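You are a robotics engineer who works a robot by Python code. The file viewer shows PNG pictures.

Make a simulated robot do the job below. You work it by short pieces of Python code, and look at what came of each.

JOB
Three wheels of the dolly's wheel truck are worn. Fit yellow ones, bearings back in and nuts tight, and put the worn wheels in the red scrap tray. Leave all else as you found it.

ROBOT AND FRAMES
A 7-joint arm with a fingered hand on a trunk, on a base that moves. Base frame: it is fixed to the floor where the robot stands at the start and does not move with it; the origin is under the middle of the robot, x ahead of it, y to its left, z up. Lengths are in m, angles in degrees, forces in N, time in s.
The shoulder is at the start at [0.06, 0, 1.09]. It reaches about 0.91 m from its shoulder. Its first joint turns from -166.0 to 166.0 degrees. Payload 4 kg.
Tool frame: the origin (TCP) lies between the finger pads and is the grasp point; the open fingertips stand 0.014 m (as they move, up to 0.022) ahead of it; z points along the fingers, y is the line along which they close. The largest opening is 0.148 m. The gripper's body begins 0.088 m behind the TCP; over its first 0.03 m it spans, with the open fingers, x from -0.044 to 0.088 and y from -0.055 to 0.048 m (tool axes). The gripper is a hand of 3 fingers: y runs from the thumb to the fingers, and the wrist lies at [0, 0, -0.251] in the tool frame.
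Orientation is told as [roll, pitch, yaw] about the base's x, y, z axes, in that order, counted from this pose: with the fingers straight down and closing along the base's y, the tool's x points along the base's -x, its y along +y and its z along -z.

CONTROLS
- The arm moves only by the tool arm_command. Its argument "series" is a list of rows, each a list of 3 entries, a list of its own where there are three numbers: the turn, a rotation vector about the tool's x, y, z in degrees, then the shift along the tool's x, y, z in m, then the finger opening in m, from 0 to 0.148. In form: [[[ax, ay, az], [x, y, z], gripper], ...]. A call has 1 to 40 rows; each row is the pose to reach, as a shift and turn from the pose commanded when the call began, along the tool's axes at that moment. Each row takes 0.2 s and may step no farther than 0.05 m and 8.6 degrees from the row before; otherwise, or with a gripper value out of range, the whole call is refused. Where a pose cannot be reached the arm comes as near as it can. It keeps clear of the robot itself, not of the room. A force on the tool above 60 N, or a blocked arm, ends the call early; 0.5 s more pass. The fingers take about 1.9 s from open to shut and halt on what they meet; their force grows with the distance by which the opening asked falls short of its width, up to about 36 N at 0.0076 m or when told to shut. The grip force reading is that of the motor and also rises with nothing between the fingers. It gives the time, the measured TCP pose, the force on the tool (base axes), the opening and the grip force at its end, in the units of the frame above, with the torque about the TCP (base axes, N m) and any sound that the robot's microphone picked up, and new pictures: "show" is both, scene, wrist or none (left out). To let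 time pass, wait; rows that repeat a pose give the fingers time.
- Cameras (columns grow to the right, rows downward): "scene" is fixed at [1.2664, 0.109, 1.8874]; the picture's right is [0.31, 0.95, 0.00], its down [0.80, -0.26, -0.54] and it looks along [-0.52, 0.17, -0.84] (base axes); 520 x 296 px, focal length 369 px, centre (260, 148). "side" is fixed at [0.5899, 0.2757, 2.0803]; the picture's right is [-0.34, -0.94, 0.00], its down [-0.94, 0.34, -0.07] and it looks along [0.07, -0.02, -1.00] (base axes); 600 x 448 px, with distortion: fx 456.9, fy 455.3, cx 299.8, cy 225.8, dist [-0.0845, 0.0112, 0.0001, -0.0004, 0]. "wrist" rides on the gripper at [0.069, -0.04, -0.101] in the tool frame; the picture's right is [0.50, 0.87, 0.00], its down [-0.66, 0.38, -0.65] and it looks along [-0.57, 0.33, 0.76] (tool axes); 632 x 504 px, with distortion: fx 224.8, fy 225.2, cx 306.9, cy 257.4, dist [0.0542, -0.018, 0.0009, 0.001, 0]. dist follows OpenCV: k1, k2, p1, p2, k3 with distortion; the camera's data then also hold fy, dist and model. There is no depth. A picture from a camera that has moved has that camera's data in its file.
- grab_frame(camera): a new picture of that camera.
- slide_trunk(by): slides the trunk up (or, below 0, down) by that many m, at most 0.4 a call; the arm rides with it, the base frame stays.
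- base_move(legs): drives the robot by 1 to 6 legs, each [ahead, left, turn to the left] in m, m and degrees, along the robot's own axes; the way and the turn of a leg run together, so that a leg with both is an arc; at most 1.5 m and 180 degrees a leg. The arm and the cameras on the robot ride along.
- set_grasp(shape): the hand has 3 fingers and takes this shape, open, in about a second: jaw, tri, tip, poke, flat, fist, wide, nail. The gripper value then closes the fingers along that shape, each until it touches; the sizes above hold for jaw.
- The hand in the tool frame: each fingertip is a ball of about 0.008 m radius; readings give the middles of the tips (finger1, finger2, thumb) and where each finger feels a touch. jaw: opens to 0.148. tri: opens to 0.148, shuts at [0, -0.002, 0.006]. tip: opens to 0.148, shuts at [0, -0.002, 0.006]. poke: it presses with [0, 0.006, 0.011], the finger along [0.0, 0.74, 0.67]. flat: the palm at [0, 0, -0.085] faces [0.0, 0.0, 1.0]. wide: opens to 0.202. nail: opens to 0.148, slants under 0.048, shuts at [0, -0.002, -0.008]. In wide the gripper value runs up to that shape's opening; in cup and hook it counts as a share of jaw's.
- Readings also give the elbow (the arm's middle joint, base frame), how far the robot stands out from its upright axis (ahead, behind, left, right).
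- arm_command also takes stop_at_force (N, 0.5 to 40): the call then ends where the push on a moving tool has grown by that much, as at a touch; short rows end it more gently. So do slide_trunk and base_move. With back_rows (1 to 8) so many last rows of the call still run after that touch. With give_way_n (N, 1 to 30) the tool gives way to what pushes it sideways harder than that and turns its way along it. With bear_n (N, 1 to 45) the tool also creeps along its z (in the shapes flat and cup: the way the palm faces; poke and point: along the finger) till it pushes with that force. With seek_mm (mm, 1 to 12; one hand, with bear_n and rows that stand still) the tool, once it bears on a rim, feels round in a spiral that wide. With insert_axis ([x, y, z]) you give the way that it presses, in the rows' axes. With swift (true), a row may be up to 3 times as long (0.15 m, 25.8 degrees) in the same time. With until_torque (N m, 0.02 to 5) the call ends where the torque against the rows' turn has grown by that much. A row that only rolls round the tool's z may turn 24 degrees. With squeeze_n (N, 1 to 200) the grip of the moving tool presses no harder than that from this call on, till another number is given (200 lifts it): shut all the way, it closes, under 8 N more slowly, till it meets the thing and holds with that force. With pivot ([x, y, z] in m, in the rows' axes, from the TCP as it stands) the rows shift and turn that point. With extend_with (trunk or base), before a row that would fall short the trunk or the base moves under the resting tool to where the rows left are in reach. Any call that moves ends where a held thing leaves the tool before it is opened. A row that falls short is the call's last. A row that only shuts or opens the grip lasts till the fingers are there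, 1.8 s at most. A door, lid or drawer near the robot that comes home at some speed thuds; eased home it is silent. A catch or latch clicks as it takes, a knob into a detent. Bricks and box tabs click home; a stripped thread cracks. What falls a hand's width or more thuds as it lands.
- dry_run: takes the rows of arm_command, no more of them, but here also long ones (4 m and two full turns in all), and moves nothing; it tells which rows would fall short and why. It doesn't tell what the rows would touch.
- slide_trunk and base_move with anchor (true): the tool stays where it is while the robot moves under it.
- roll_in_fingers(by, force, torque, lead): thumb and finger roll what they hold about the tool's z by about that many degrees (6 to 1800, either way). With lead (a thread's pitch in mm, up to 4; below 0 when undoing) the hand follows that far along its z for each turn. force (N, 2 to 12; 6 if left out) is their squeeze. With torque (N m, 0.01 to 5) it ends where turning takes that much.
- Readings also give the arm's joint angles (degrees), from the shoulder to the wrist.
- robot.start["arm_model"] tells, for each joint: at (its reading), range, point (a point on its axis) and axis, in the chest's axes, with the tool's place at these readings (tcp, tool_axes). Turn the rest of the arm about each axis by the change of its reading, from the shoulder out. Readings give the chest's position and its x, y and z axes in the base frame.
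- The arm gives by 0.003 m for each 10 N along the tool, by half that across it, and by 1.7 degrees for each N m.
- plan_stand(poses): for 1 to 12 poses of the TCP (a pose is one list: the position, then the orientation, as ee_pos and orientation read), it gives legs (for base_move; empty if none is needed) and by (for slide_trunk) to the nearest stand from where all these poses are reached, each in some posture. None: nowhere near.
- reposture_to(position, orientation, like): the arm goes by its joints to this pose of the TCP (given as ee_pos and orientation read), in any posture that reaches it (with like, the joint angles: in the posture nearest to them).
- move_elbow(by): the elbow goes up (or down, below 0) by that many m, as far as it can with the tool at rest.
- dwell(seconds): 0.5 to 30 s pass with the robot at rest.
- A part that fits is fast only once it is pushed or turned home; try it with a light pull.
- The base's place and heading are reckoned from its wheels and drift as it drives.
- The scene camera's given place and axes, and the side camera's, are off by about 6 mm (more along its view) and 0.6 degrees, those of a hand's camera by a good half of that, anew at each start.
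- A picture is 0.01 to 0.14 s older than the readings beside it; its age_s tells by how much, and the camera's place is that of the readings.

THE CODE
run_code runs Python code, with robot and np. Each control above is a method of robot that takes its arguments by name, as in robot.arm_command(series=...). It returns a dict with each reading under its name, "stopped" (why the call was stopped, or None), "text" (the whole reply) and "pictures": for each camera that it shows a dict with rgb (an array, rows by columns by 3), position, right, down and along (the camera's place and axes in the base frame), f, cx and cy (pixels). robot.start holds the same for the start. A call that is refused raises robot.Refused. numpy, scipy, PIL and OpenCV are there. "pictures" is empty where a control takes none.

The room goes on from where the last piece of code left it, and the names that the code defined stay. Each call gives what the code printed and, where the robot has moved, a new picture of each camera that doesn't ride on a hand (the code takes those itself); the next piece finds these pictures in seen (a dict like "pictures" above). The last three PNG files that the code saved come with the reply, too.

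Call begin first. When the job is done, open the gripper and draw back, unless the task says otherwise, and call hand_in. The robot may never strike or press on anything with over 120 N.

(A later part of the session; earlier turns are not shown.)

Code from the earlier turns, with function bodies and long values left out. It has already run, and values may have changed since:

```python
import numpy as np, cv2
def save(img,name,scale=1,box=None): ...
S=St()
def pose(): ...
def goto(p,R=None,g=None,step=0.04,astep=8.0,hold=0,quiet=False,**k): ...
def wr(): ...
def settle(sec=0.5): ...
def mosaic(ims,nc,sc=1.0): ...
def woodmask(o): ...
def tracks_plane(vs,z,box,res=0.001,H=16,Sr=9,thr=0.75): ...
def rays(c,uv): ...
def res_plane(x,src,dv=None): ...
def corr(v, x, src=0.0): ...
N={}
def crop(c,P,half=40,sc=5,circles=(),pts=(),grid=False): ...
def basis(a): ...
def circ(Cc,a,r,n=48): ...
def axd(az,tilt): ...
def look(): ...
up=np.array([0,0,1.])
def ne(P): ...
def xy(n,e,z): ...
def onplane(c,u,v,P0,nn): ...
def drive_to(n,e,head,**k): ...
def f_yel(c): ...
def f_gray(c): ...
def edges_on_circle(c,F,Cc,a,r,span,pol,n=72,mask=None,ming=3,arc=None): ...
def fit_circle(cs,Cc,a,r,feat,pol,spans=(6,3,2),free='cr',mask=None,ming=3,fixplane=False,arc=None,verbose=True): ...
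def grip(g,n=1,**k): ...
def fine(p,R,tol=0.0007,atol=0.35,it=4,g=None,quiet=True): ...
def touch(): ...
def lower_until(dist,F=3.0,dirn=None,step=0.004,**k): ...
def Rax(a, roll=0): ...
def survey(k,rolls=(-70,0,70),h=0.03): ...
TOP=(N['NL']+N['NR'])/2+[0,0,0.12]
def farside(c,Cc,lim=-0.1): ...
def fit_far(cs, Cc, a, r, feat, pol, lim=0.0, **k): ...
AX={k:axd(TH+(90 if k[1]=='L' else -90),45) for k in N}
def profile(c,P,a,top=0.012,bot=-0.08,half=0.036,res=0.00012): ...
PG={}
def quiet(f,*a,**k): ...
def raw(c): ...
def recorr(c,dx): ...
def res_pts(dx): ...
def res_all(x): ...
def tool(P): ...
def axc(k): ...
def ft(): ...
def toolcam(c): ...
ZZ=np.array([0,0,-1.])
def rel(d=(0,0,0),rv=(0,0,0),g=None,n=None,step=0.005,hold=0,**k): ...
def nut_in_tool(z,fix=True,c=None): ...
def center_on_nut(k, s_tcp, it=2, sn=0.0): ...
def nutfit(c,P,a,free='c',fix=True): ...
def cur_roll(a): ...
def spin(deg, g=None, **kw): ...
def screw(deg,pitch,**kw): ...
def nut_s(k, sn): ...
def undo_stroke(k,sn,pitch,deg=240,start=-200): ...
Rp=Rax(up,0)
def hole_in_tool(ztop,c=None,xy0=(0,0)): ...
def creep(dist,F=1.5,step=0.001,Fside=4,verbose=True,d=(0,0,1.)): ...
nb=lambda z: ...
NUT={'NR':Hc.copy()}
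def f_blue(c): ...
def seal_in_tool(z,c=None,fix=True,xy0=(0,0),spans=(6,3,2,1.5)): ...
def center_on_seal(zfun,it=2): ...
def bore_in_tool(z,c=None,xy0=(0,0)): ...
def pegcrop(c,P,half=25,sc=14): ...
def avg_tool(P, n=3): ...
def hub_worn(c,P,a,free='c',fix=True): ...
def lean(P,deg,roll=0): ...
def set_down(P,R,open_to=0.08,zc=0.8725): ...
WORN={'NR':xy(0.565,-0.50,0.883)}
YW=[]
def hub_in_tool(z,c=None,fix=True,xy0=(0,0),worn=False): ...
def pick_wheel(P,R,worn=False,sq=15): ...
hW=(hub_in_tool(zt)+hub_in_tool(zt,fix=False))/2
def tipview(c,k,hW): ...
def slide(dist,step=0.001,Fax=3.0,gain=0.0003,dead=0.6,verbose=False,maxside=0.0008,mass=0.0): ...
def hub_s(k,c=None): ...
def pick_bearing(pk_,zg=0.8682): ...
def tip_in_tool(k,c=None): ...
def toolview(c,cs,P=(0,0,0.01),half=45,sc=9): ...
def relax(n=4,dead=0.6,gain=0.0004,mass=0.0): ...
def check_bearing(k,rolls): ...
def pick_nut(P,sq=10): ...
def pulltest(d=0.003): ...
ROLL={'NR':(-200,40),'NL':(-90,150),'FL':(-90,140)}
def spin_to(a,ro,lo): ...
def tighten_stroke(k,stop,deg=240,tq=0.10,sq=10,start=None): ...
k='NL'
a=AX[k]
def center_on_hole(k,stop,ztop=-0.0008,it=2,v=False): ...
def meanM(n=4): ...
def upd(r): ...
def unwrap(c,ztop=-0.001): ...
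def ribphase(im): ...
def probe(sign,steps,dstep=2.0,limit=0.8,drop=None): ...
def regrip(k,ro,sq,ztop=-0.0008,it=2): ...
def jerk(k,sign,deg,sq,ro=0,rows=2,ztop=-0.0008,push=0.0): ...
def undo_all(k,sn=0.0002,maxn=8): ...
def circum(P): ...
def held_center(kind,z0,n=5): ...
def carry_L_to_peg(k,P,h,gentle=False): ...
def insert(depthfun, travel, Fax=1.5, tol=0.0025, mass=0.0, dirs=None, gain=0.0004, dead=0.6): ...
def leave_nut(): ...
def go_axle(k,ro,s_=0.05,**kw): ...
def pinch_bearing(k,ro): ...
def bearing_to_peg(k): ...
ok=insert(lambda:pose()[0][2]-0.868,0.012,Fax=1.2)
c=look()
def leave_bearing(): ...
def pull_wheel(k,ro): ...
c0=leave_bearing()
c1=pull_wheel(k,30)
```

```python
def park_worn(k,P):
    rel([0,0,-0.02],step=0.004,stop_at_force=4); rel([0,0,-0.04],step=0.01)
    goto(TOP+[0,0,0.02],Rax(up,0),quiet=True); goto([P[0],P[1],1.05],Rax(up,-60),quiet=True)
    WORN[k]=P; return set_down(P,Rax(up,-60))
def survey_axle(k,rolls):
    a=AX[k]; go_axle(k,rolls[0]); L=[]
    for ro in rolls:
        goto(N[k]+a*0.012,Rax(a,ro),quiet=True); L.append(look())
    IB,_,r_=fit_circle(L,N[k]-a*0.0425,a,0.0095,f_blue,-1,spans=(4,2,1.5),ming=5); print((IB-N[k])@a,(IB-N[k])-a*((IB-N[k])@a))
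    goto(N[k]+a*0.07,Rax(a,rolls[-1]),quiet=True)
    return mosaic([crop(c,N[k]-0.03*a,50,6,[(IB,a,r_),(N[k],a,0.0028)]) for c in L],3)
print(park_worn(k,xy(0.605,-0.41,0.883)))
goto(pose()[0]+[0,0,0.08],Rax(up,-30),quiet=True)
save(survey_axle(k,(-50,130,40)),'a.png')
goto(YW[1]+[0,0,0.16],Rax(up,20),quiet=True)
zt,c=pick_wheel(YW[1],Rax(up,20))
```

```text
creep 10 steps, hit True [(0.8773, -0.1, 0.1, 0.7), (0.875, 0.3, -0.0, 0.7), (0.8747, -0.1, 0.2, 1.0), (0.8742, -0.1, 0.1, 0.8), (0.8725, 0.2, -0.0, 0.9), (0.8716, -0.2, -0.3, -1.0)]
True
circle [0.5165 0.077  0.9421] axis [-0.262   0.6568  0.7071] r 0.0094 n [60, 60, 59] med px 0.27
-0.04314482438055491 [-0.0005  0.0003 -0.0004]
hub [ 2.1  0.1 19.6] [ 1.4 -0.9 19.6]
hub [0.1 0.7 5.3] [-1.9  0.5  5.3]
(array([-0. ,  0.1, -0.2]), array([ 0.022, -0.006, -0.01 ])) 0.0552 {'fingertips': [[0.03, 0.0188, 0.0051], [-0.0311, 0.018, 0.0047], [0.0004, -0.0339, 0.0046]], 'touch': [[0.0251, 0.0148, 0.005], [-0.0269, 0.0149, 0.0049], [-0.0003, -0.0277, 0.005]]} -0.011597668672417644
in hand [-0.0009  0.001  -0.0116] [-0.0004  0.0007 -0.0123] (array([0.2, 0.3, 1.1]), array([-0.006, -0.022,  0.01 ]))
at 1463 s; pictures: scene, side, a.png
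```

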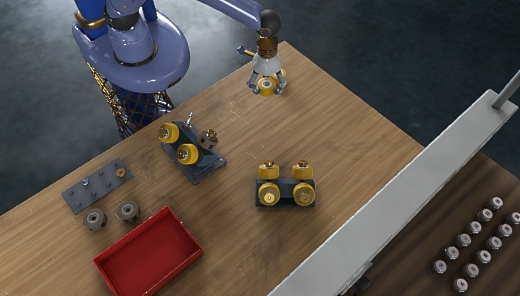

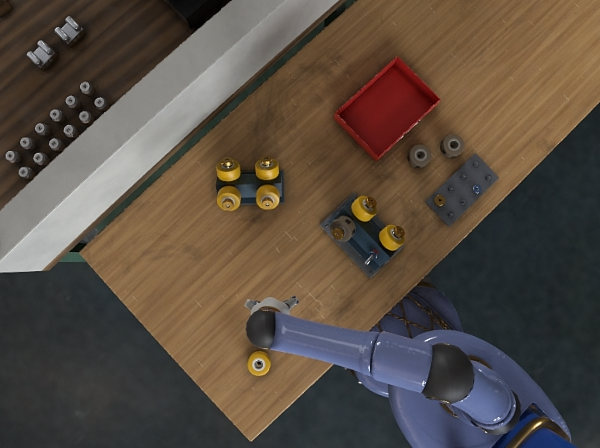

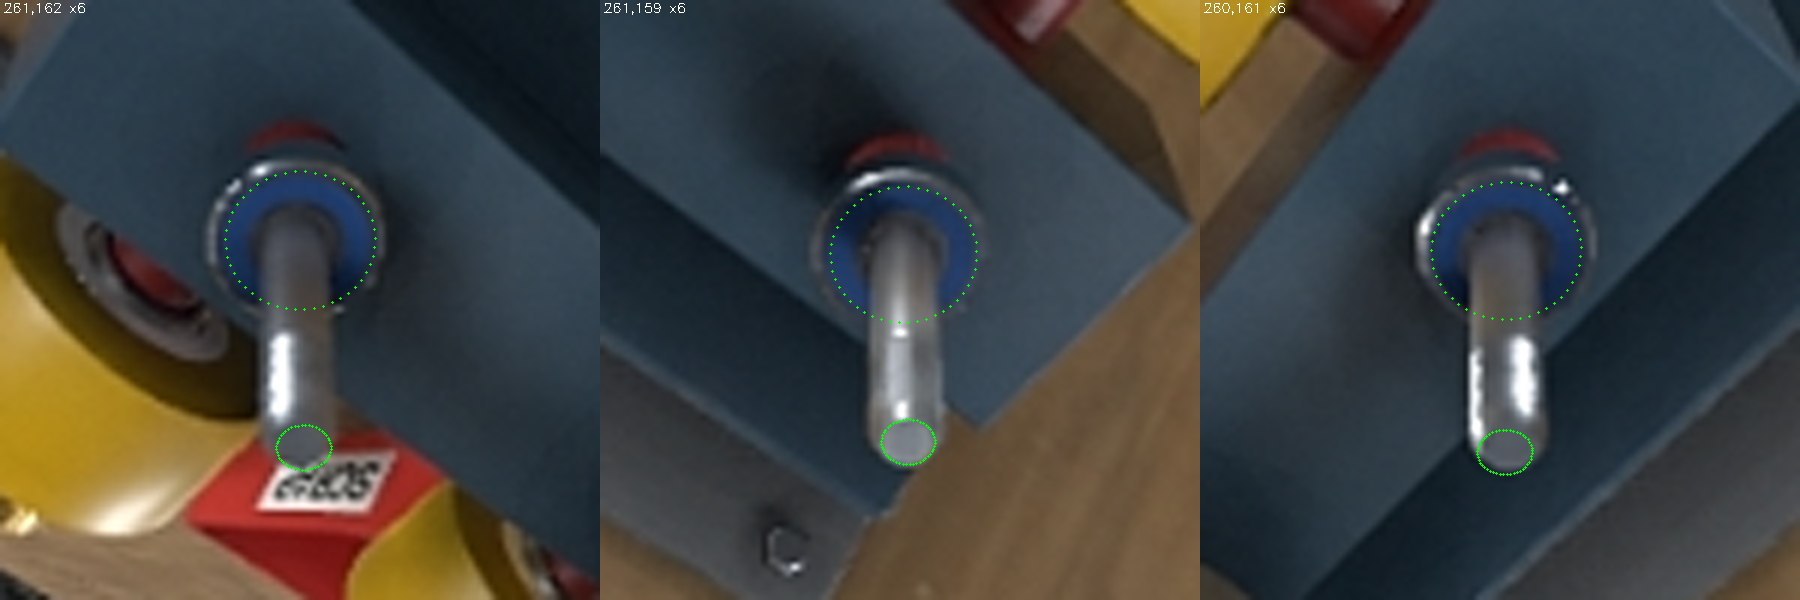

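```python
def mount_wheel(k,ro,zt):
    global hW
    a=AX[k];R=Rax(a,ro)
    goto(N[k]+a*0.10,R,quiet=True)
    hW=(hub_in_tool(zt)+hub_in_tool(zt,fix=False))/2; print(hW)
    Cc,ax_,_=fit_circle([toolcam(wr())],hW,ZZ,0.0171,f_yel,1,free='ca')
    goto(N[k]+a*0.04-R@np.r_[hW[:2],0],R,step=0.015,quiet=True); settle()
    ts=[tool(N[k])]
    for i in range(2):
        rel([0,0,0.004],hold=2); ts.append(tool(N[k]))
    t=np.mean(ts,0); rel([t[0]-hW[0],t[1]-hW[1],0],hold=3)
    hit,d=slide(tool(N[k])[2]+0.0145,step=0.003,Fax=1.5,dead=1.0,mass=0.85); assert not hit
    ims=[]
    for i in range(2):
        c=look(); q,t,sc_=tip_in_tool(k,c); h=hub_in_tool(hW[2],c); print('tip',np.round(q*1000,1),np.round(t*1000,1),'%.0f'%sc_,'hub',np.round(h*1000,1))
        ims.append(toolview(c,[(q,ZZ,0.0028),(t,ZZ,0.0028,(255,0,0)),(h,ZZ,0.0171)],(0,0,-0.012),45,6))
        if sc_<8 or np.linalg.norm(q-t)>0.0025: q=t
        rel([q[0]-h[0],q[1]-h[1],0.002],hold=3)
    ok=insert(lambda:axc(k)[0][2]/1000-hW[2]+0.0152,0.013,Fax=3.0,tol=0.002,mass=0.85,gain=0.0003); c=look(); print(ok,hub_s(k,c))
    ims.append(toolview(c,[(tool(N[k]),ZZ,0.0028,(255,0,0))],(0,0,-0.012),45,6))
    return ok,mosaic(ims,3)
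ok,im=mount_wheel(k,30,zt); save(im,'a.png')
```

```text
[-0.0006  0.001  -0.0119]
circle [-0.0003  0.0008 -0.0123] axis [-0.0063 -0.0027 -1.    ] r 0.0171 n [72] med px 0.04
slide 45.0 mm hit False [(-0.1, -0.1, -0.0), (-0.1, -0.3, -0.0), (-0.2, 0.2, -0.1), (0.3, -0.1, 0.4)] w 0.0548
tip [  1.    1.2 -13. ] [  0.5   1.4 -13. ] 18 hub [ -0.2   0.9 -11.9]
tip [ -0.4   1.5 -14.8] [ -0.4   0.8 -14.8] 16 hub [ -0.7   0.8 -11.9]
slide 11.0 mm hit True [(-0.4, -0.9, -0.1), (-0.5, -0.4, -0.2), (0.1, 0.2, -0.2), (-0.7, -0.6, -3.4)] w 0.0552
  try 0 left -0.9 mm
True (array([-0.0007,  0.0008, -0.0119]), np.float64(-0.0161832455706242))
at 1496 s; pictures: scene, side, a.png
```

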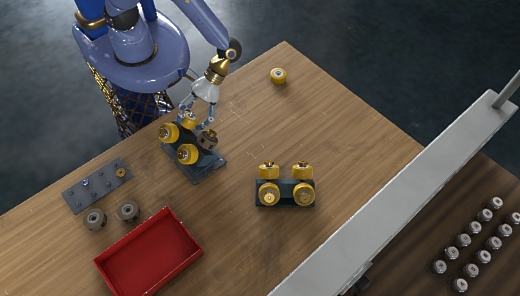

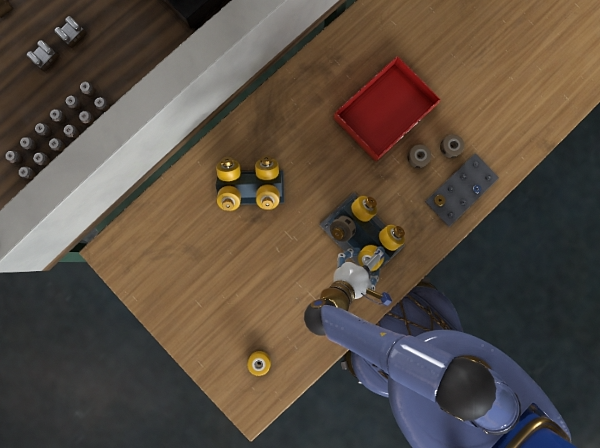

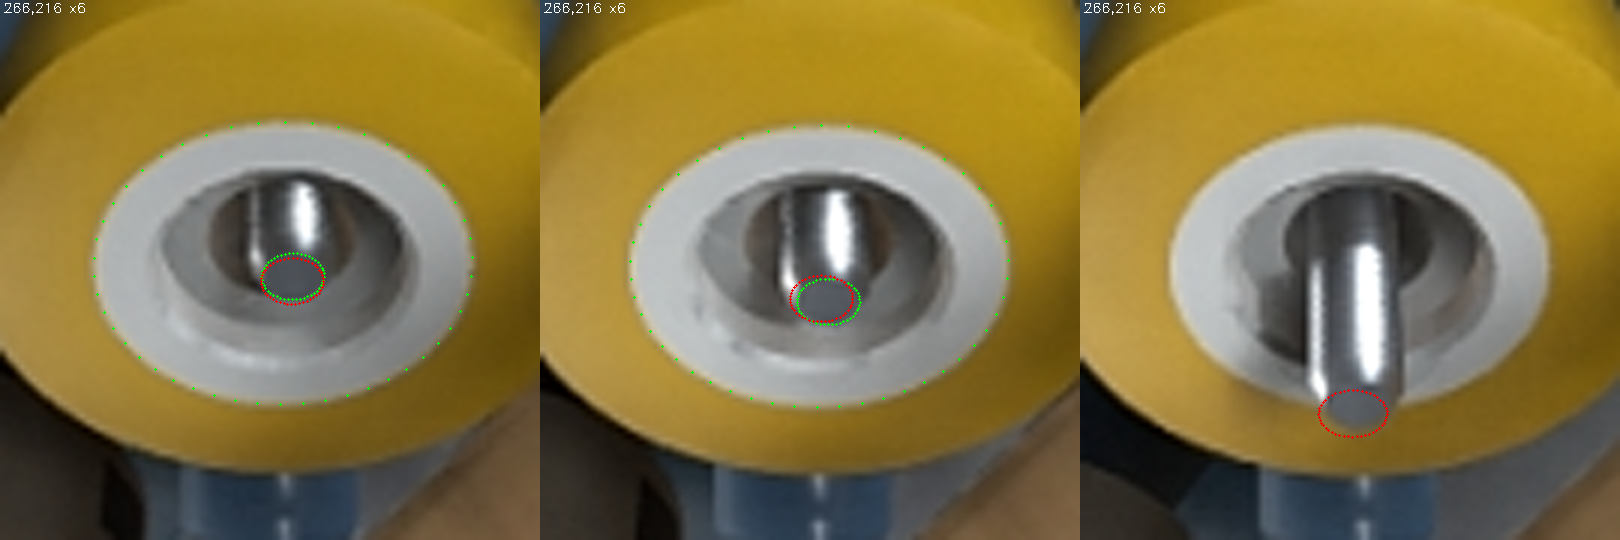

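```python
def leave_wheel(k):
    rel([0,0,-0.001],hold=2); grip(0.085); rel([0,0,-0.04],step=0.01); c=look()
    goto(N[k]+AX[k]*0.07,Rax(AX[k],20),quiet=True); goto(TOP,Rax(up,0),quiet=True); goto(PG['A3']+[0,0,0.14],Rp,quiet=True); return c
c0=leave_wheel(k)
zb=pick_bearing('A3',zg=0.8664); c1=wr(); print(zb,bore_in_tool(-0.003,c1))
slide(-0.003,verbose=True); print(S.r['grasp_force'],S.r['width'],touch()); c2=wr(); print(bore_in_tool(-0.003,c2))
save(mosaic([crop(c0,N[k],60,5)]+[crop(toolcam(c),[0,0,0],60,5) for c in(c1,c2)],3),'a.png')
```

```text
seal [-2.5  2.6 22.1] [-1.9  2.3 22.1]
seal [ 0.5 -2.7  8. ] [-0.5 -1.6  8. ]
seal [ 0.  -0.   4.4] [ 1.4 -0.2  4.4]
seal [ 0.4 -1.4 -3.2] [ 0.9 -1.2 -3.2]
[ 0.5755 -0.2691  0.8672] [-0.001  -0.0014 -0.0028]
(array([ 0.1, -0.2, -2.1]), array([ 0.01 , -0.001, -0.01 ])) 0.0178 4.5 {'fingertips': [[0.0127, 0.008, -0.0073], [-0.0127, 0.0062, -0.009], [-0.0002, -0.0185, -0.0083]], 'touch': [[0.0096, 0.0043, -0.002], [-0.0093, 0.0047, -0.0014], [0.0021, -0.0132, -0.0025]]}
-0.002299561628267527 (array([-0.0006, -0.0018, -0.003 ]), np.float64(0.006219337566421544))
slide -3.0 mm hit False [(-0.1, 0.1, -0.2), (0.2, 0.2, 0.3), (0.1, 0.2, -0.3)] w 0.0171
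2.9 0.0171 {'fingertips': [[0.0126, 0.0073, -0.008], [-0.0131, 0.0069, -0.0075], [-0.0002, -0.0185, -0.0083]], 'touch': [[0.01, 0.0035, -0.0007], [-0.0089, 0.0039, -0.0011], [0.0008, -0.0127, -0.0026]]}
(array([-0.0003, -0.002 , -0.003 ]), np.float64(0.006237468588542576))
at 1522 s; pictures: scene, side, a.png
```

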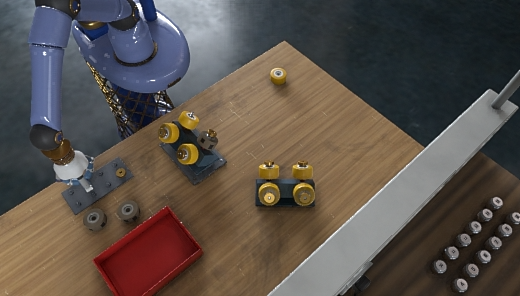

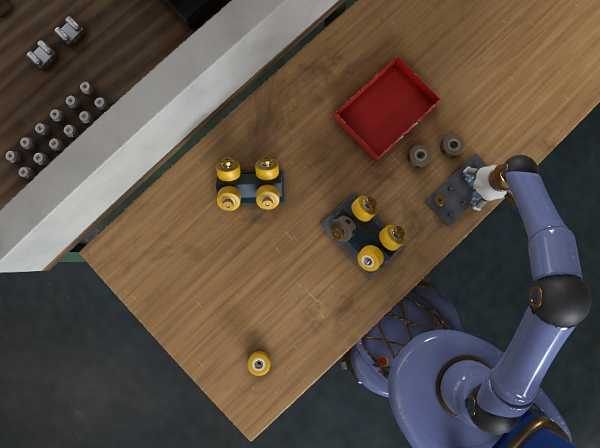

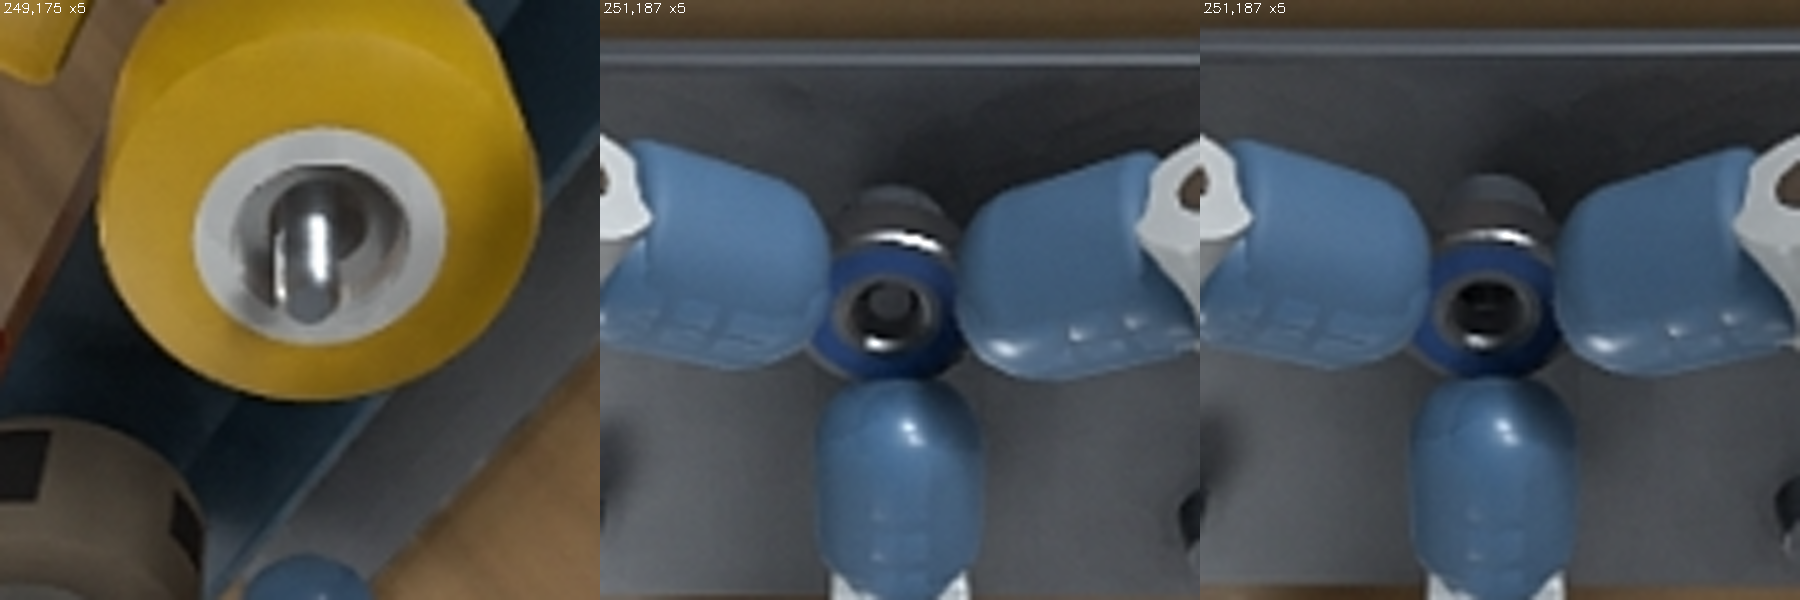

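```python
for i in range(3): rel(n=1,hold=3); print(S.r['grasp_force'],S.r['width'])
assert S.r['grasp_force']>3.5 and S.r['width']>0.015
def bearing_to_axle(k,ro):
    a=AX[k];R=Rax(a,ro);kw=dict(step=0.025,astep=5)
    slide(-0.005); rel([0,0,-0.02],step=0.005); goto(PG['A3']+[0,0,0.14],Rp,step=0.02,quiet=True)
    go_axle(k,ro,**kw); goto(N[k]+a*0.05,R,quiet=True,**kw); print(S.r['width'],S.r['grasp_force'])
    h=held_center('brg',-0.003)
    goto(N[k]+a*0.027-R@np.r_[h[:2],0],R,step=0.01,quiet=True)
    c=look(); q,t,sc_=tip_in_tool(k,c); print(q,t,sc_,h)
    save(toolview(c,[(q,ZZ,0.0028),(t,ZZ,0.0028,(255,0,0)),(h,ZZ,0.0062)]),'a.png'); return q,t,h
q,t,hB=bearing_to_axle(k,30)
```

```text
3.5 0.0171
3.2 0.0175
4.0 0.0172
slide -5.0 mm hit False [(-0.1, -0.0, 0.1), (0.2, 0.1, 0.7), (-0.1, -0.3, -0.2), (-0.4, -0.2, -0.0)] w 0.0162
0.0166 3.4
touch centre [ 0.1 -0.8] camera [ 0.5 -1.6 -3. ] dz 1.0
[-0.0008 -0.0014  0.0268] [-0.0013  0.0001  0.0268] 17.290478977536615 [ 0.0001 -0.0014 -0.0024]
at 1542 s; pictures: scene, side, a.png
```

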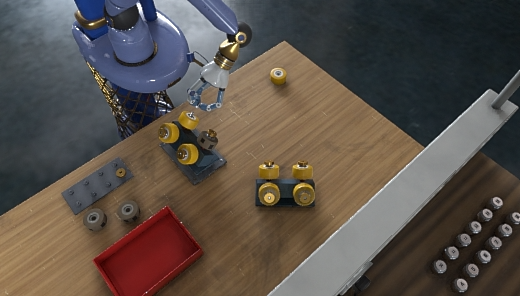

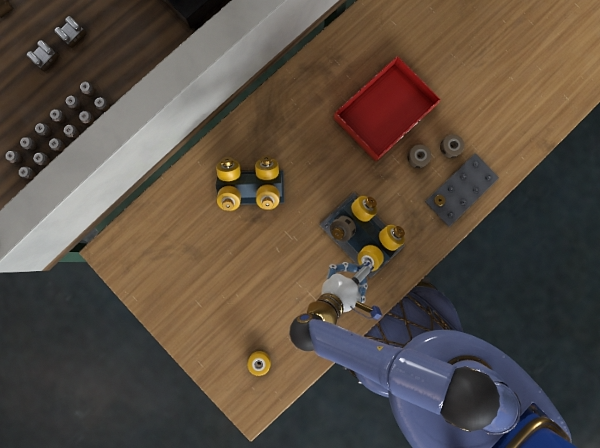

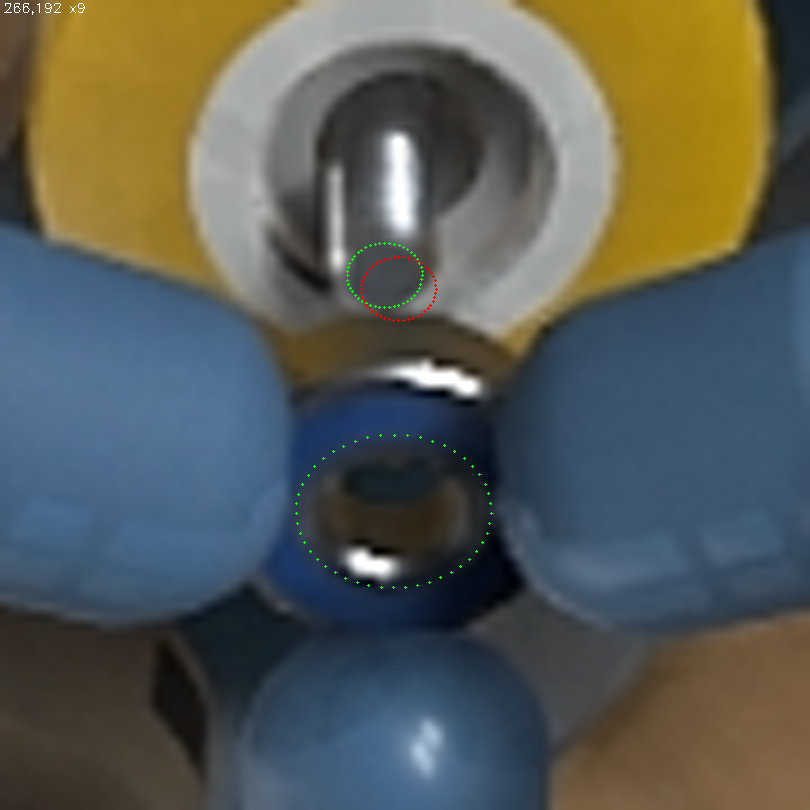

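```python
def feed_bearing(k,q,t,h):
    qq=0.75*q+0.25*t
    rel([qq[0]-h[0],qq[1]-h[1],t[2]-0.008],step=0.004,hold=3); print(tool(N[k]))
    for j in range(4):
        left=tool(N[k])[2]+0.008
        if left<0.001: break
        hit,d=slide(left,Fax=1.2 if j==0 else 1.8,gain=0.0004,verbose=True)
        if not hit: break
        f=ft()[0]
        if np.linalg.norm(f[:2])<0.7: print('flat contact');break
        relax(3)
    c2=look(); print(tool(N[k]),bore_in_tool(h[2],c2,h[:2]),touch())
    return toolview(c2,[(tool(N[k]),ZZ,0.0028,(255,0,0))],(0,0,0.003))
save(feed_bearing(k,q,t,hB),'a.png')
```

```text
[ 0.001  -0.0022  0.0091]
slide 17.0 mm hit False [(0.0, 0.2, -0.3), (0.1, -0.1, -0.1), (0.0, 0.0, 0.1), (0.5, -0.1, 0.1), (-0.0, -0.0, 0.1), (-0.3, 0.0, 0.3), (0.3, 0.5, 0.3), (0.3, 0.2, 0.1), (-0.6, 0.7, -0.1), (-0.2, -0.5, -0.3), (-0.6, -1.1, -0.4), (1.2, 1.0, 0.5), (0.0, 0.1, 0.1), (-0.6, -0.5, -0.3), (-0.0, -0.3, 0.4), (0.9, 0.1, -0.1), (0.9, 0.9, 0.0)] w 0.0168
[ 0.0009 -0.0011 -0.0099] (array([-0.0005, -0.0014, -0.0024]), np.float64(0.006304540831349589)) {'fingertips': [[0.0138, 0.0062, -0.0089], [-0.0133, 0.0062, -0.0088], [-0.0004, -0.0172, -0.0092]], 'touch': [[0.0098, 0.0039, -0.0019], [-0.0088, 0.0053, -0.0017], [0.0014, -0.0115, -0.0018]]}
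at 1560 s; pictures: scene, side, a.png
```

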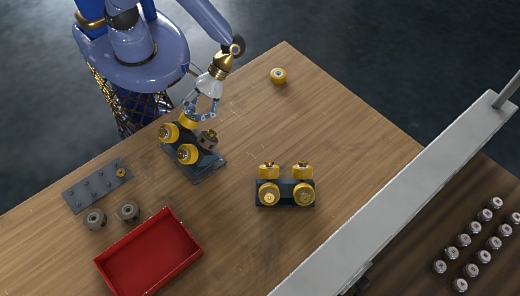

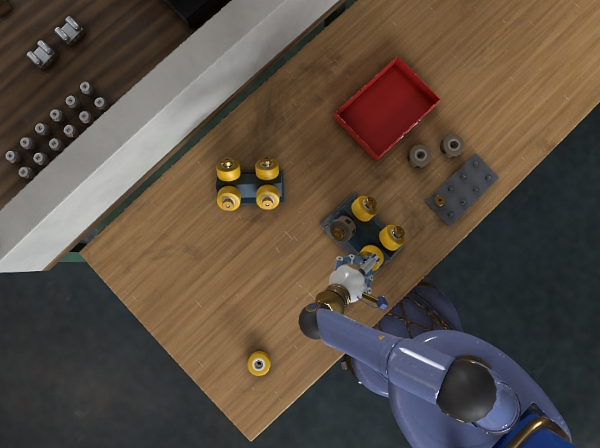

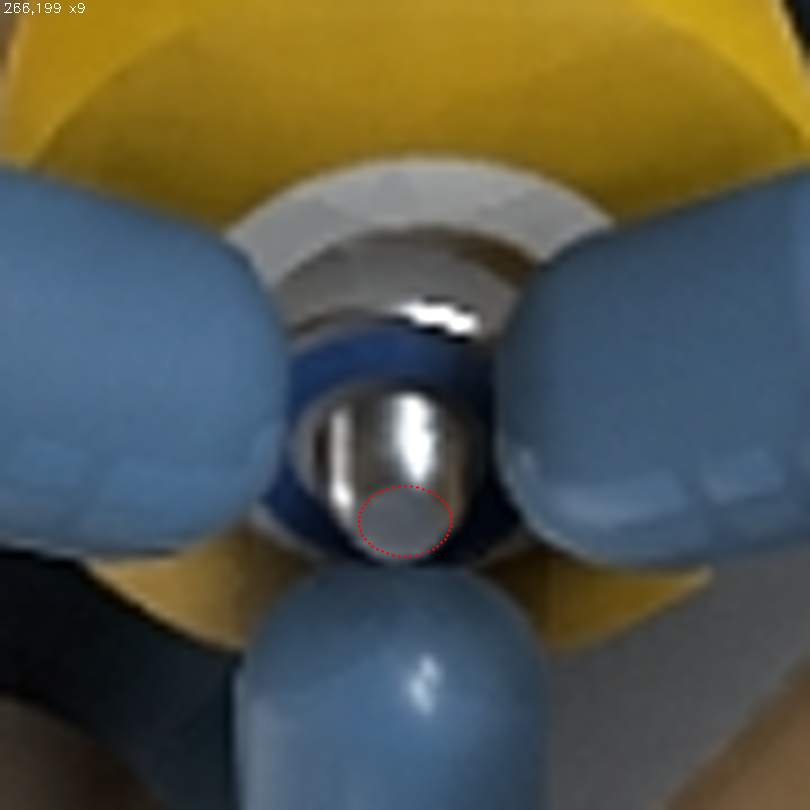

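```python
hit,d=slide(0.010,Fax=3.5,gain=0.0003,dead=1.0,verbose=True); c2=look(); print(tool(N[k]),touch())
save(toolview(c2,[(tool(N[k]),ZZ,0.0028,(255,0,0))],(0,0,0.003)),'a.png')
if hit and tool(N[k])[2]<-0.0145:
    rel([0,0,-0.0015],hold=2); grip(0.04); rel([0,0,-0.022],step=0.006)
    save(check_bearing(k,(-50,40,130)),'b.png')
```

```text
slide 9.0 mm hit True [(-1.2, -0.8, 0.0), (0.2, -0.0, 0.0), (-0.2, 0.3, -0.2), (0.4, -0.2, -0.6), (0.6, 0.3, -0.4), (0.4, 0.3, -0.0), (0.6, 0.4, -0.4), (-1.1, -0.9, -2.4), (-0.0, 1.1, -5.3)] w 0.0165
[ 0.0003 -0.0023 -0.0164] {'fingertips': [[0.0129, 0.0063, -0.009], [-0.0125, 0.0069, -0.0097], [-0.0004, -0.0178, -0.0072]], 'touch': [[0.0079, 0.006, -0.0015], [-0.0083, 0.0046, -0.0015], [0.0002, -0.014, -0.0004]]}
circle [0.5088 0.0964 0.9626] axis [-0.262   0.6568  0.7071] r 0.0096 n [61, 59, 60] med px 0.20
circle [0.5094 0.0953 0.9612] axis [-0.2697  0.6481  0.7122] r 0.0171 n [72, 72, 72] med px 0.22
bearing s -14.0 hub s -15.8 off [ 0.1  0.1 -0.1] hub tilt 0.7
at 1583 s; pictures: scene, side, a.png, b.png
```

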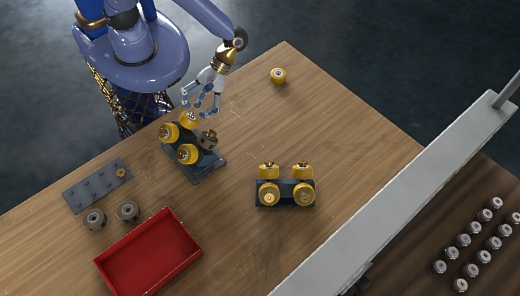

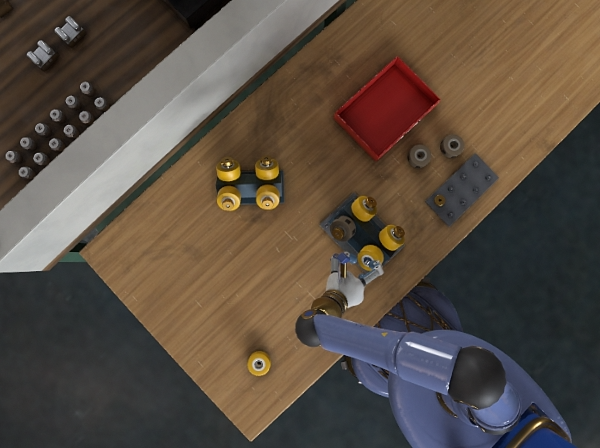

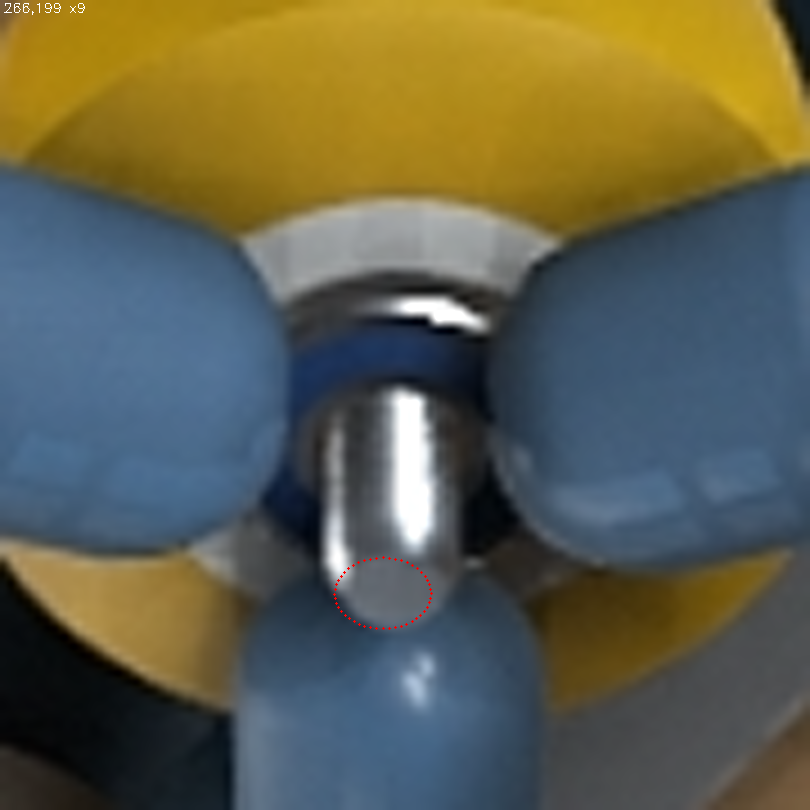

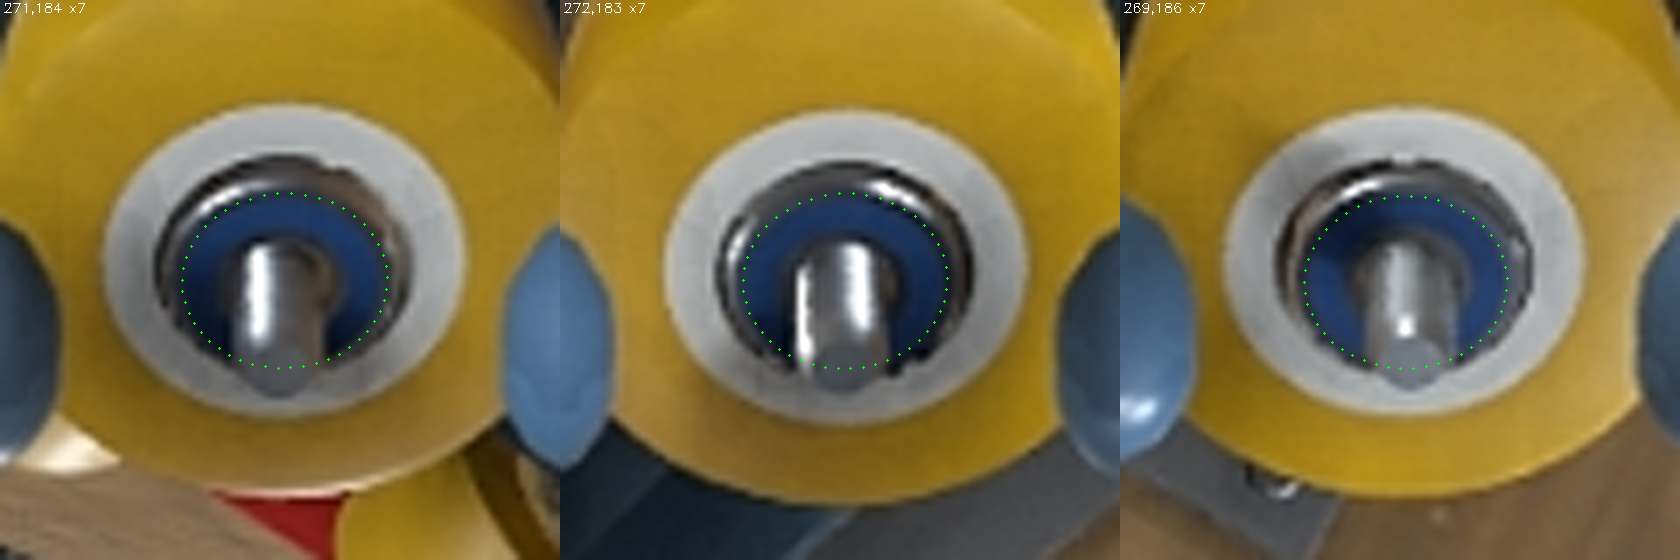

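```python
def nut_to_axle(k):
    a=AX[k]; lo,hi=ROLL[k]
    goto(N[k]+a*0.07,Rax(a,30),quiet=True); goto(TOP,Rax(up,0),quiet=True); goto(PG['B1']+[0,0,0.14],Rp,quiet=True)
    zn=pick_nut(NUT['NR']); goto(PG['B1']+[0,0,0.15],Rp,quiet=True)
    go_axle(k,30); R=Rax(a,hi-10); goto(N[k]+a*0.07,R,quiet=True)
    h=held_center('nut',-0.0003)
    goto(N[k]+a*0.044-R@np.r_[h[:2],0],R,step=0.01,quiet=True)
    c=look(); q,t,sc_=tip_in_tool(k,c); print(q,t,sc_,h)
    im=toolview(c,[(q,ZZ,0.0028),(t,ZZ,0.0028,(255,0,0)),(h,ZZ,0.0044)],(0,0,0.018),55,7)
    if sc_<8 or np.linalg.norm(q-t)>0.003: q=t
    qq=0.7*q+0.3*t; rel([qq[0]-h[0],qq[1]-h[1],t[2]-0.018],step=0.004,hold=3); print(tool(N[k]))
    ok=insert(lambda:tool(N[k])[2]-h[2]-0.005,0.019,Fax=2.0,tol=0.0025); c=look(); print(ok,tool(N[k]),touch())
    return ok,h,mosaic([im,toolview(c,[(tool(N[k]),ZZ,0.0028,(255,0,0))],(0,0,0.005),55,7)],2)
ok,hN,im=nut_to_axle(k); save(im,'a.png')
```

```text
hole [-0.3 -1.6 21. ] 0.0045 [ 0.5 -0.6 21. ]
hole [-0.1  1.  13. ] 0.0046 [ 1.1  1.7 13. ]
hole [-1.3  1.1  6.1] 0.0046 [0.7 0.9 6.1]
hole [ 0.1 -0.4  0.2] 0.0046 [2.4 0.2 0.2]
(array([ 0.5,  0.2, -0.1]), array([0.026, 0.036, 0.04 ])) 0.0255 {'fingertips': [[0.0168, 0.0108, 0.0059], [-0.0153, 0.008, 0.0053], [0.0003, -0.0222, 0.0061]], 'touch': [[0.0123, 0.0064, 0.005], [-0.0107, 0.0058, 0.0054], [0.0009, -0.0159, 0.006]]} 1.9053229090040804e-06
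slide -8.0 mm hit False [(0.5, 0.6, 0.5), (0.0, 0.0, 0.4), (0.1, -0.3, 0.5), (-0.2, 0.1, 0.6)] w 0.0252
(array([-0.0005, -0.0007,  0.    ]), np.float64(0.004610920815619991)) 0.0252
touch centre [ 0.6 -1.7] camera [-0.7 -0.8 -0.3] dz -2.0
[ 0.0003 -0.0023  0.0433] [ 0.0001 -0.0013  0.0433] 27.66589519044739 [ 0.0001 -0.0013 -0.0015]
[-0.0005 -0.0019  0.0183]
slide 16.0 mm hit True [(-0.8, 0.9, 2.1), (-0.0, 0.9, 0.2), (0.9, -1.1, -1.6), (0.8, -0.6, -3.7)] w 0.0257
  try 0 left -0.2 mm
True [ 0.002  -0.0021  0.0033] {'fingertips': [[0.0164, 0.0102, 0.0064], [-0.015, 0.009, 0.006], [-0.0001, -0.0218, 0.0058]], 'touch': [[0.0119, 0.0068, 0.0055], [-0.0104, 0.0054, 0.0064], [0.0009, -0.0169, 0.0055]]}
at 1639 s; pictures: scene, side, a.png
```

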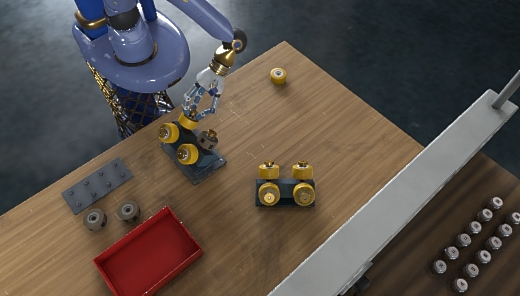

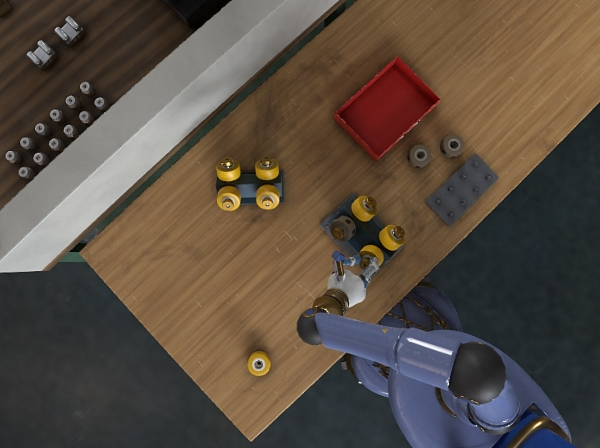

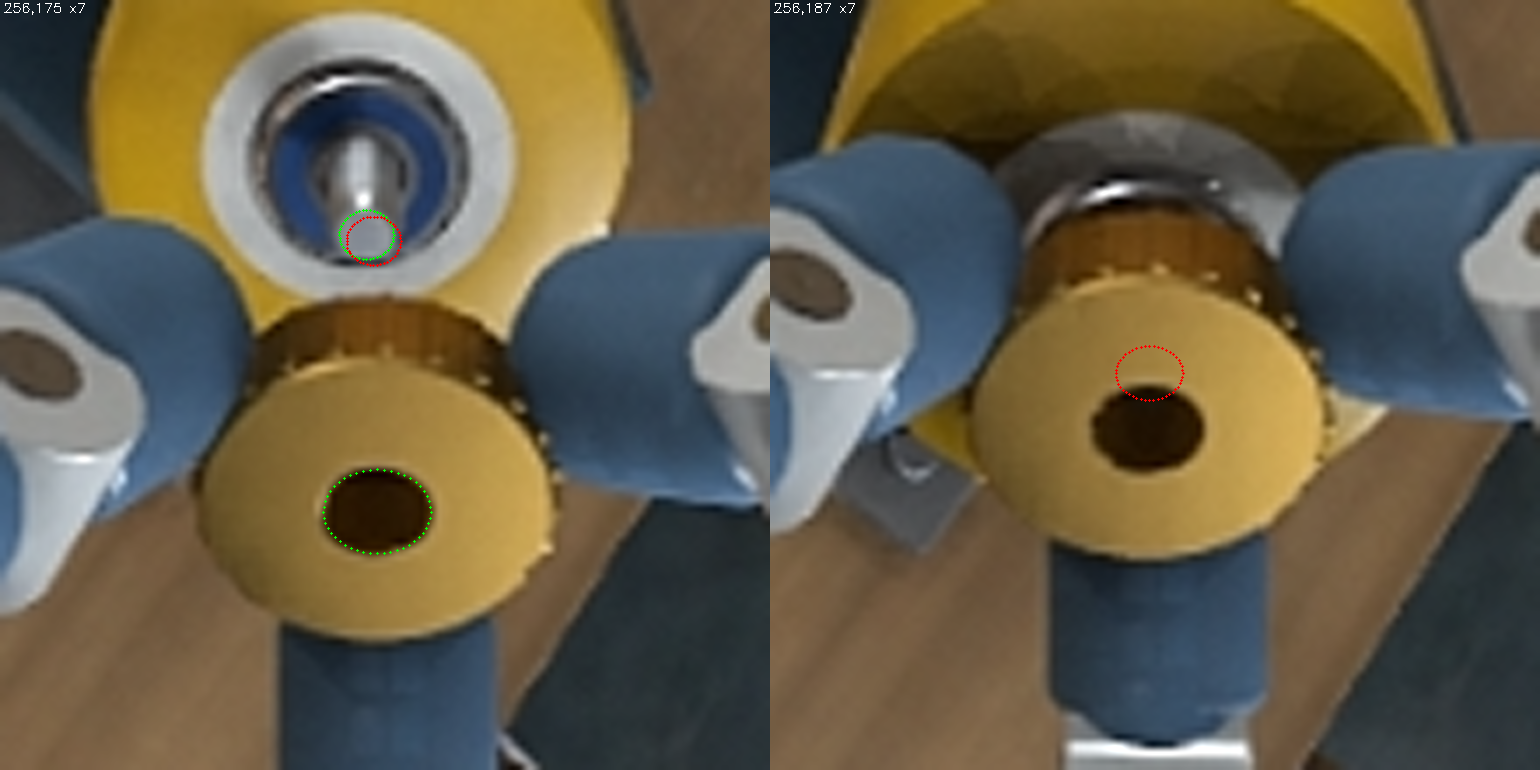

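```python
def start_and_run(k,h):
    tot=0; rel([0,0,-0.0005],hold=2)
    for i in range(5):
        r=screw(45,0.00125,pivot=[h[0],h[1],0]); rel(n=1,hold=2); tot+=45; print(tot,ft(),r['stopped'],axc(k)[0],S.r['width'])
        if abs(ft()[1][2])>0.12 or r['stopped']: return None
        if ft()[0][2]>-1.0: rel([0,0,0.0005],hold=2)
    df,f1=pulltest(0.004); rel([0,0,0.003],step=0.001,hold=2)
    if f1<1.5: print('not caught'); return None
    stop=0.0048;ims=[]
    for i in range(7):
        done,st,c=tighten_stroke(k,stop); tot+=done; stop=max(0.0012,stop-done/360*0.00125); ims.append(toolview(c,[],(0,0,0.003),40,5))
        if st: break
    print('total',tot); grip(0.044); return mosaic(ims,4)
im=start_and_run(k,hN)
if im is not None: save(im,'a.png')
```

```text
45 (array([ 0.6, -0.8, -1.1]), array([ 0.023,  0.022, -0.059])) None [-1.8  1.5  3.1] 0.0254
90 (array([-1.4, -1.9, -3.5]), array([ 0.038, -0.034,  0.002])) None [-1.3  2.1  3.4] 0.0257
135 (array([-3.2, -0.7, -3.2]), array([ 0.016, -0.015, -0.049])) None [-0.   1.1  2.9] 0.0263
180 (array([-3. , -0.9, -3. ]), array([ 0.001, -0.051,  0.002])) None [1.2 0.5 4.1] 0.0251
225 (array([-3.1,  1.8, -3.3]), array([-0.028, -0.001, -0.017])) None [ 1.2 -1.   2.8] 0.0249
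  pull: F -3.3 -> 2.8 0.0241 None
turned 240 grip [0.9 1.4 0.9] end (array([-0.7,  1. ,  1. ]), array([-0.058, -0.001, -0.021])) 0.0245 None [-1.5  1.   3.1] {}
turned 241 grip [ 0.6 -0.   0.3] end (array([-1.7,  4.1, -2.2]), array([-0.054,  0.015, -0.002])) 0.0245 None [-0.4  0.4  3.8] {}
turned 241 grip [ 0.8 -0.9  0.1] end (array([-2.1,  2.7,  1.2]), array([-0.037,  0.022, -0.042])) 0.0235 None [-0.5 -0.8  1.6] {}
turned 240 grip [ 0.6 -0.   0.6] end (array([-1. ,  0.2,  0.2]), array([-0.012,  0.007, -0.014])) 0.0245 None [0.2 2.3 0.5] {}
turned 240 grip [ 0.6 -0.7  0.2] end (array([-2.8, -2.5,  0. ]), array([-0.024, -0.045, -0.087])) 0.0243 None [-1.4 -0.3  1.5] {}
turned 17 grip [ 0.2 -0.6 -0.5] end (array([ 0.9,  0.1, -0.5]), array([ 0.012, -0.031, -0.123])) 0.0236 stopped in row 4: the torque grew by the amount asked; the commanded pose is now the measured one [ 0.3  1.9 -1.4] {}
total 1443.579489718391
at 1747 s; pictures: scene, side, a.png
```

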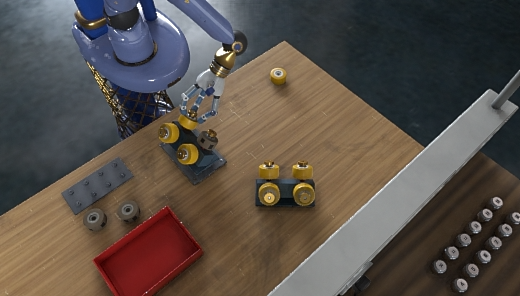

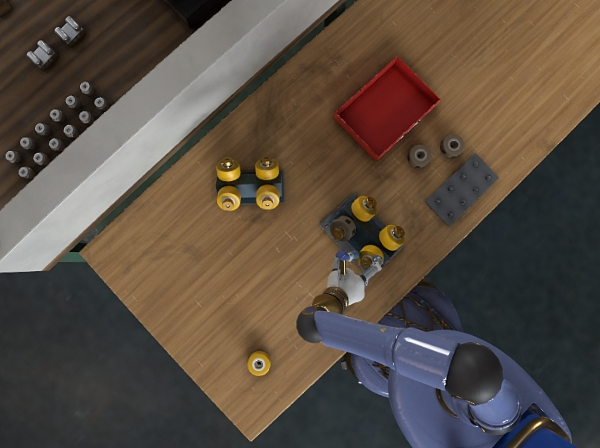

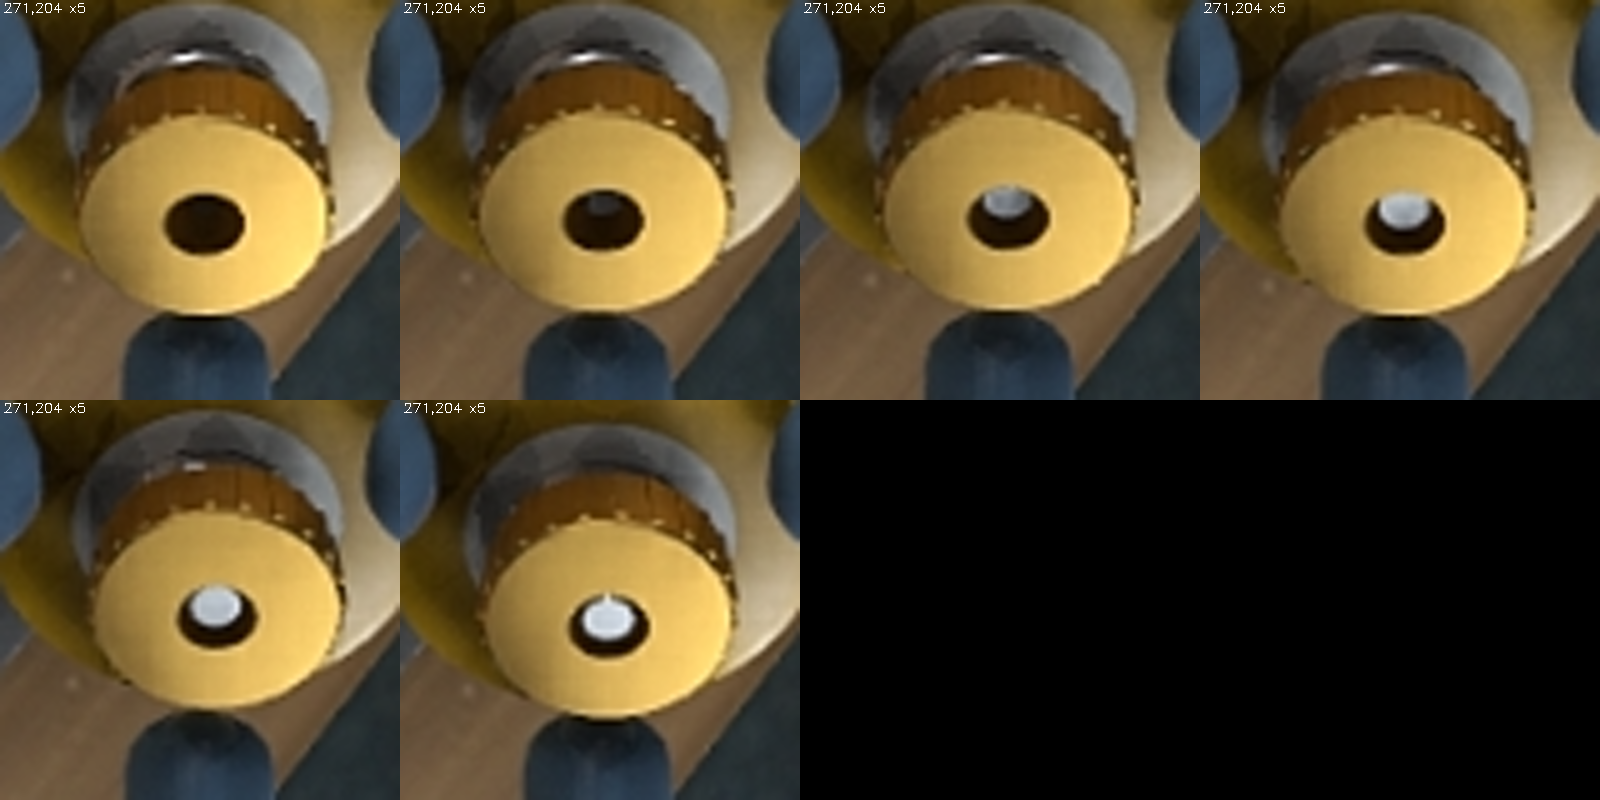

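```python
spin_to(a,0,-90)
ims=[]
for sq,n_,lim in((16,7,0.26),(24,6,0.32)):
    regrip(k,0,sq); o=probe(+1,n_,dstep=2.5,limit=lim); ims+=S.ims; grip(0.044)
save(np.vstack(ims),'a.png',0.6)
```

```text
grip (array([-0.5, -0.7,  0.6]), array([0.02 , 0.008, 0.025])) 0.0236 11.1 [0.0051, 0.0061, 0.0061]
   2 deg  M 0.096 nut 0.6 F [-2.9 -1.6  1.5] w 0.0244 gf 15.8 touch [30, 149, -82] 
   5 deg  M 0.159 nut 0.5 F [-2.8 -1.3  0.9] w 0.0243 gf 15.8 touch [35, 149, -90] 
   8 deg  M 0.152 nut -0.1 F [-1.8  0.4  1.5] w 0.0244 gf 15.4 touch [30, 147, -97] 
  10 deg  M 0.216 nut 1.3 F [-1.3 -1.3  1.8] w 0.0243 gf 16.1 touch [34, 151, -94] 
  12 deg  M 0.224 nut 1.6 F [ 0.6 -2.5  1.1] w 0.0244 gf 16.1 touch [32, 148, -92] 
  15 deg  M 0.236 nut 5.0 F [-0.4 -0.9  0.3] w 0.0245 gf 15.7 touch [35, 148, -95] 
  18 deg  M 0.185 nut 5.0 F [-0.7 -2.5  1.7] w 0.0248 gf 16.6 touch [32, 163, -98] 
grip (array([ 1.2, -1.3,  0.6]), array([0.016, 0.002, 0.018])) 0.0247 16.6 [0.006, 0.0046, 0.0053]
   2 deg  M 0.059 nut 0.0 F [ 0.4 -3.3  1.6] w 0.0247 gf 24.0 touch [29, 146, -94] 
   5 deg  M 0.134 nut 0.1 F [-1.1 -1.5 -0.3] w 0.0247 gf 24.0 touch [29, 143, -91] 
   8 deg  M 0.233 nut 0.6 F [-0.9 -1.5 -0.7] w 0.0247 gf 24.1 touch [26, 146, -87] 
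  10 deg  M 0.310 nut 4.5 F [ 0.8 -2.9  0.6] w 0.0253 gf 24.2 touch [30, 147, -92] 
  12 deg  M 0.319 nut 7.7 F [ 0.9 -2.9  1.2] w 0.0253 gf 24.5 touch [29, 147, -89] 
  15 deg  M 0.355 nut 9.3 F [ 0.4 -3.4  1.8] w 0.0253 gf 23.9 touch [34, 148, -92]
at 1784 s; pictures: scene, side, a.png
```

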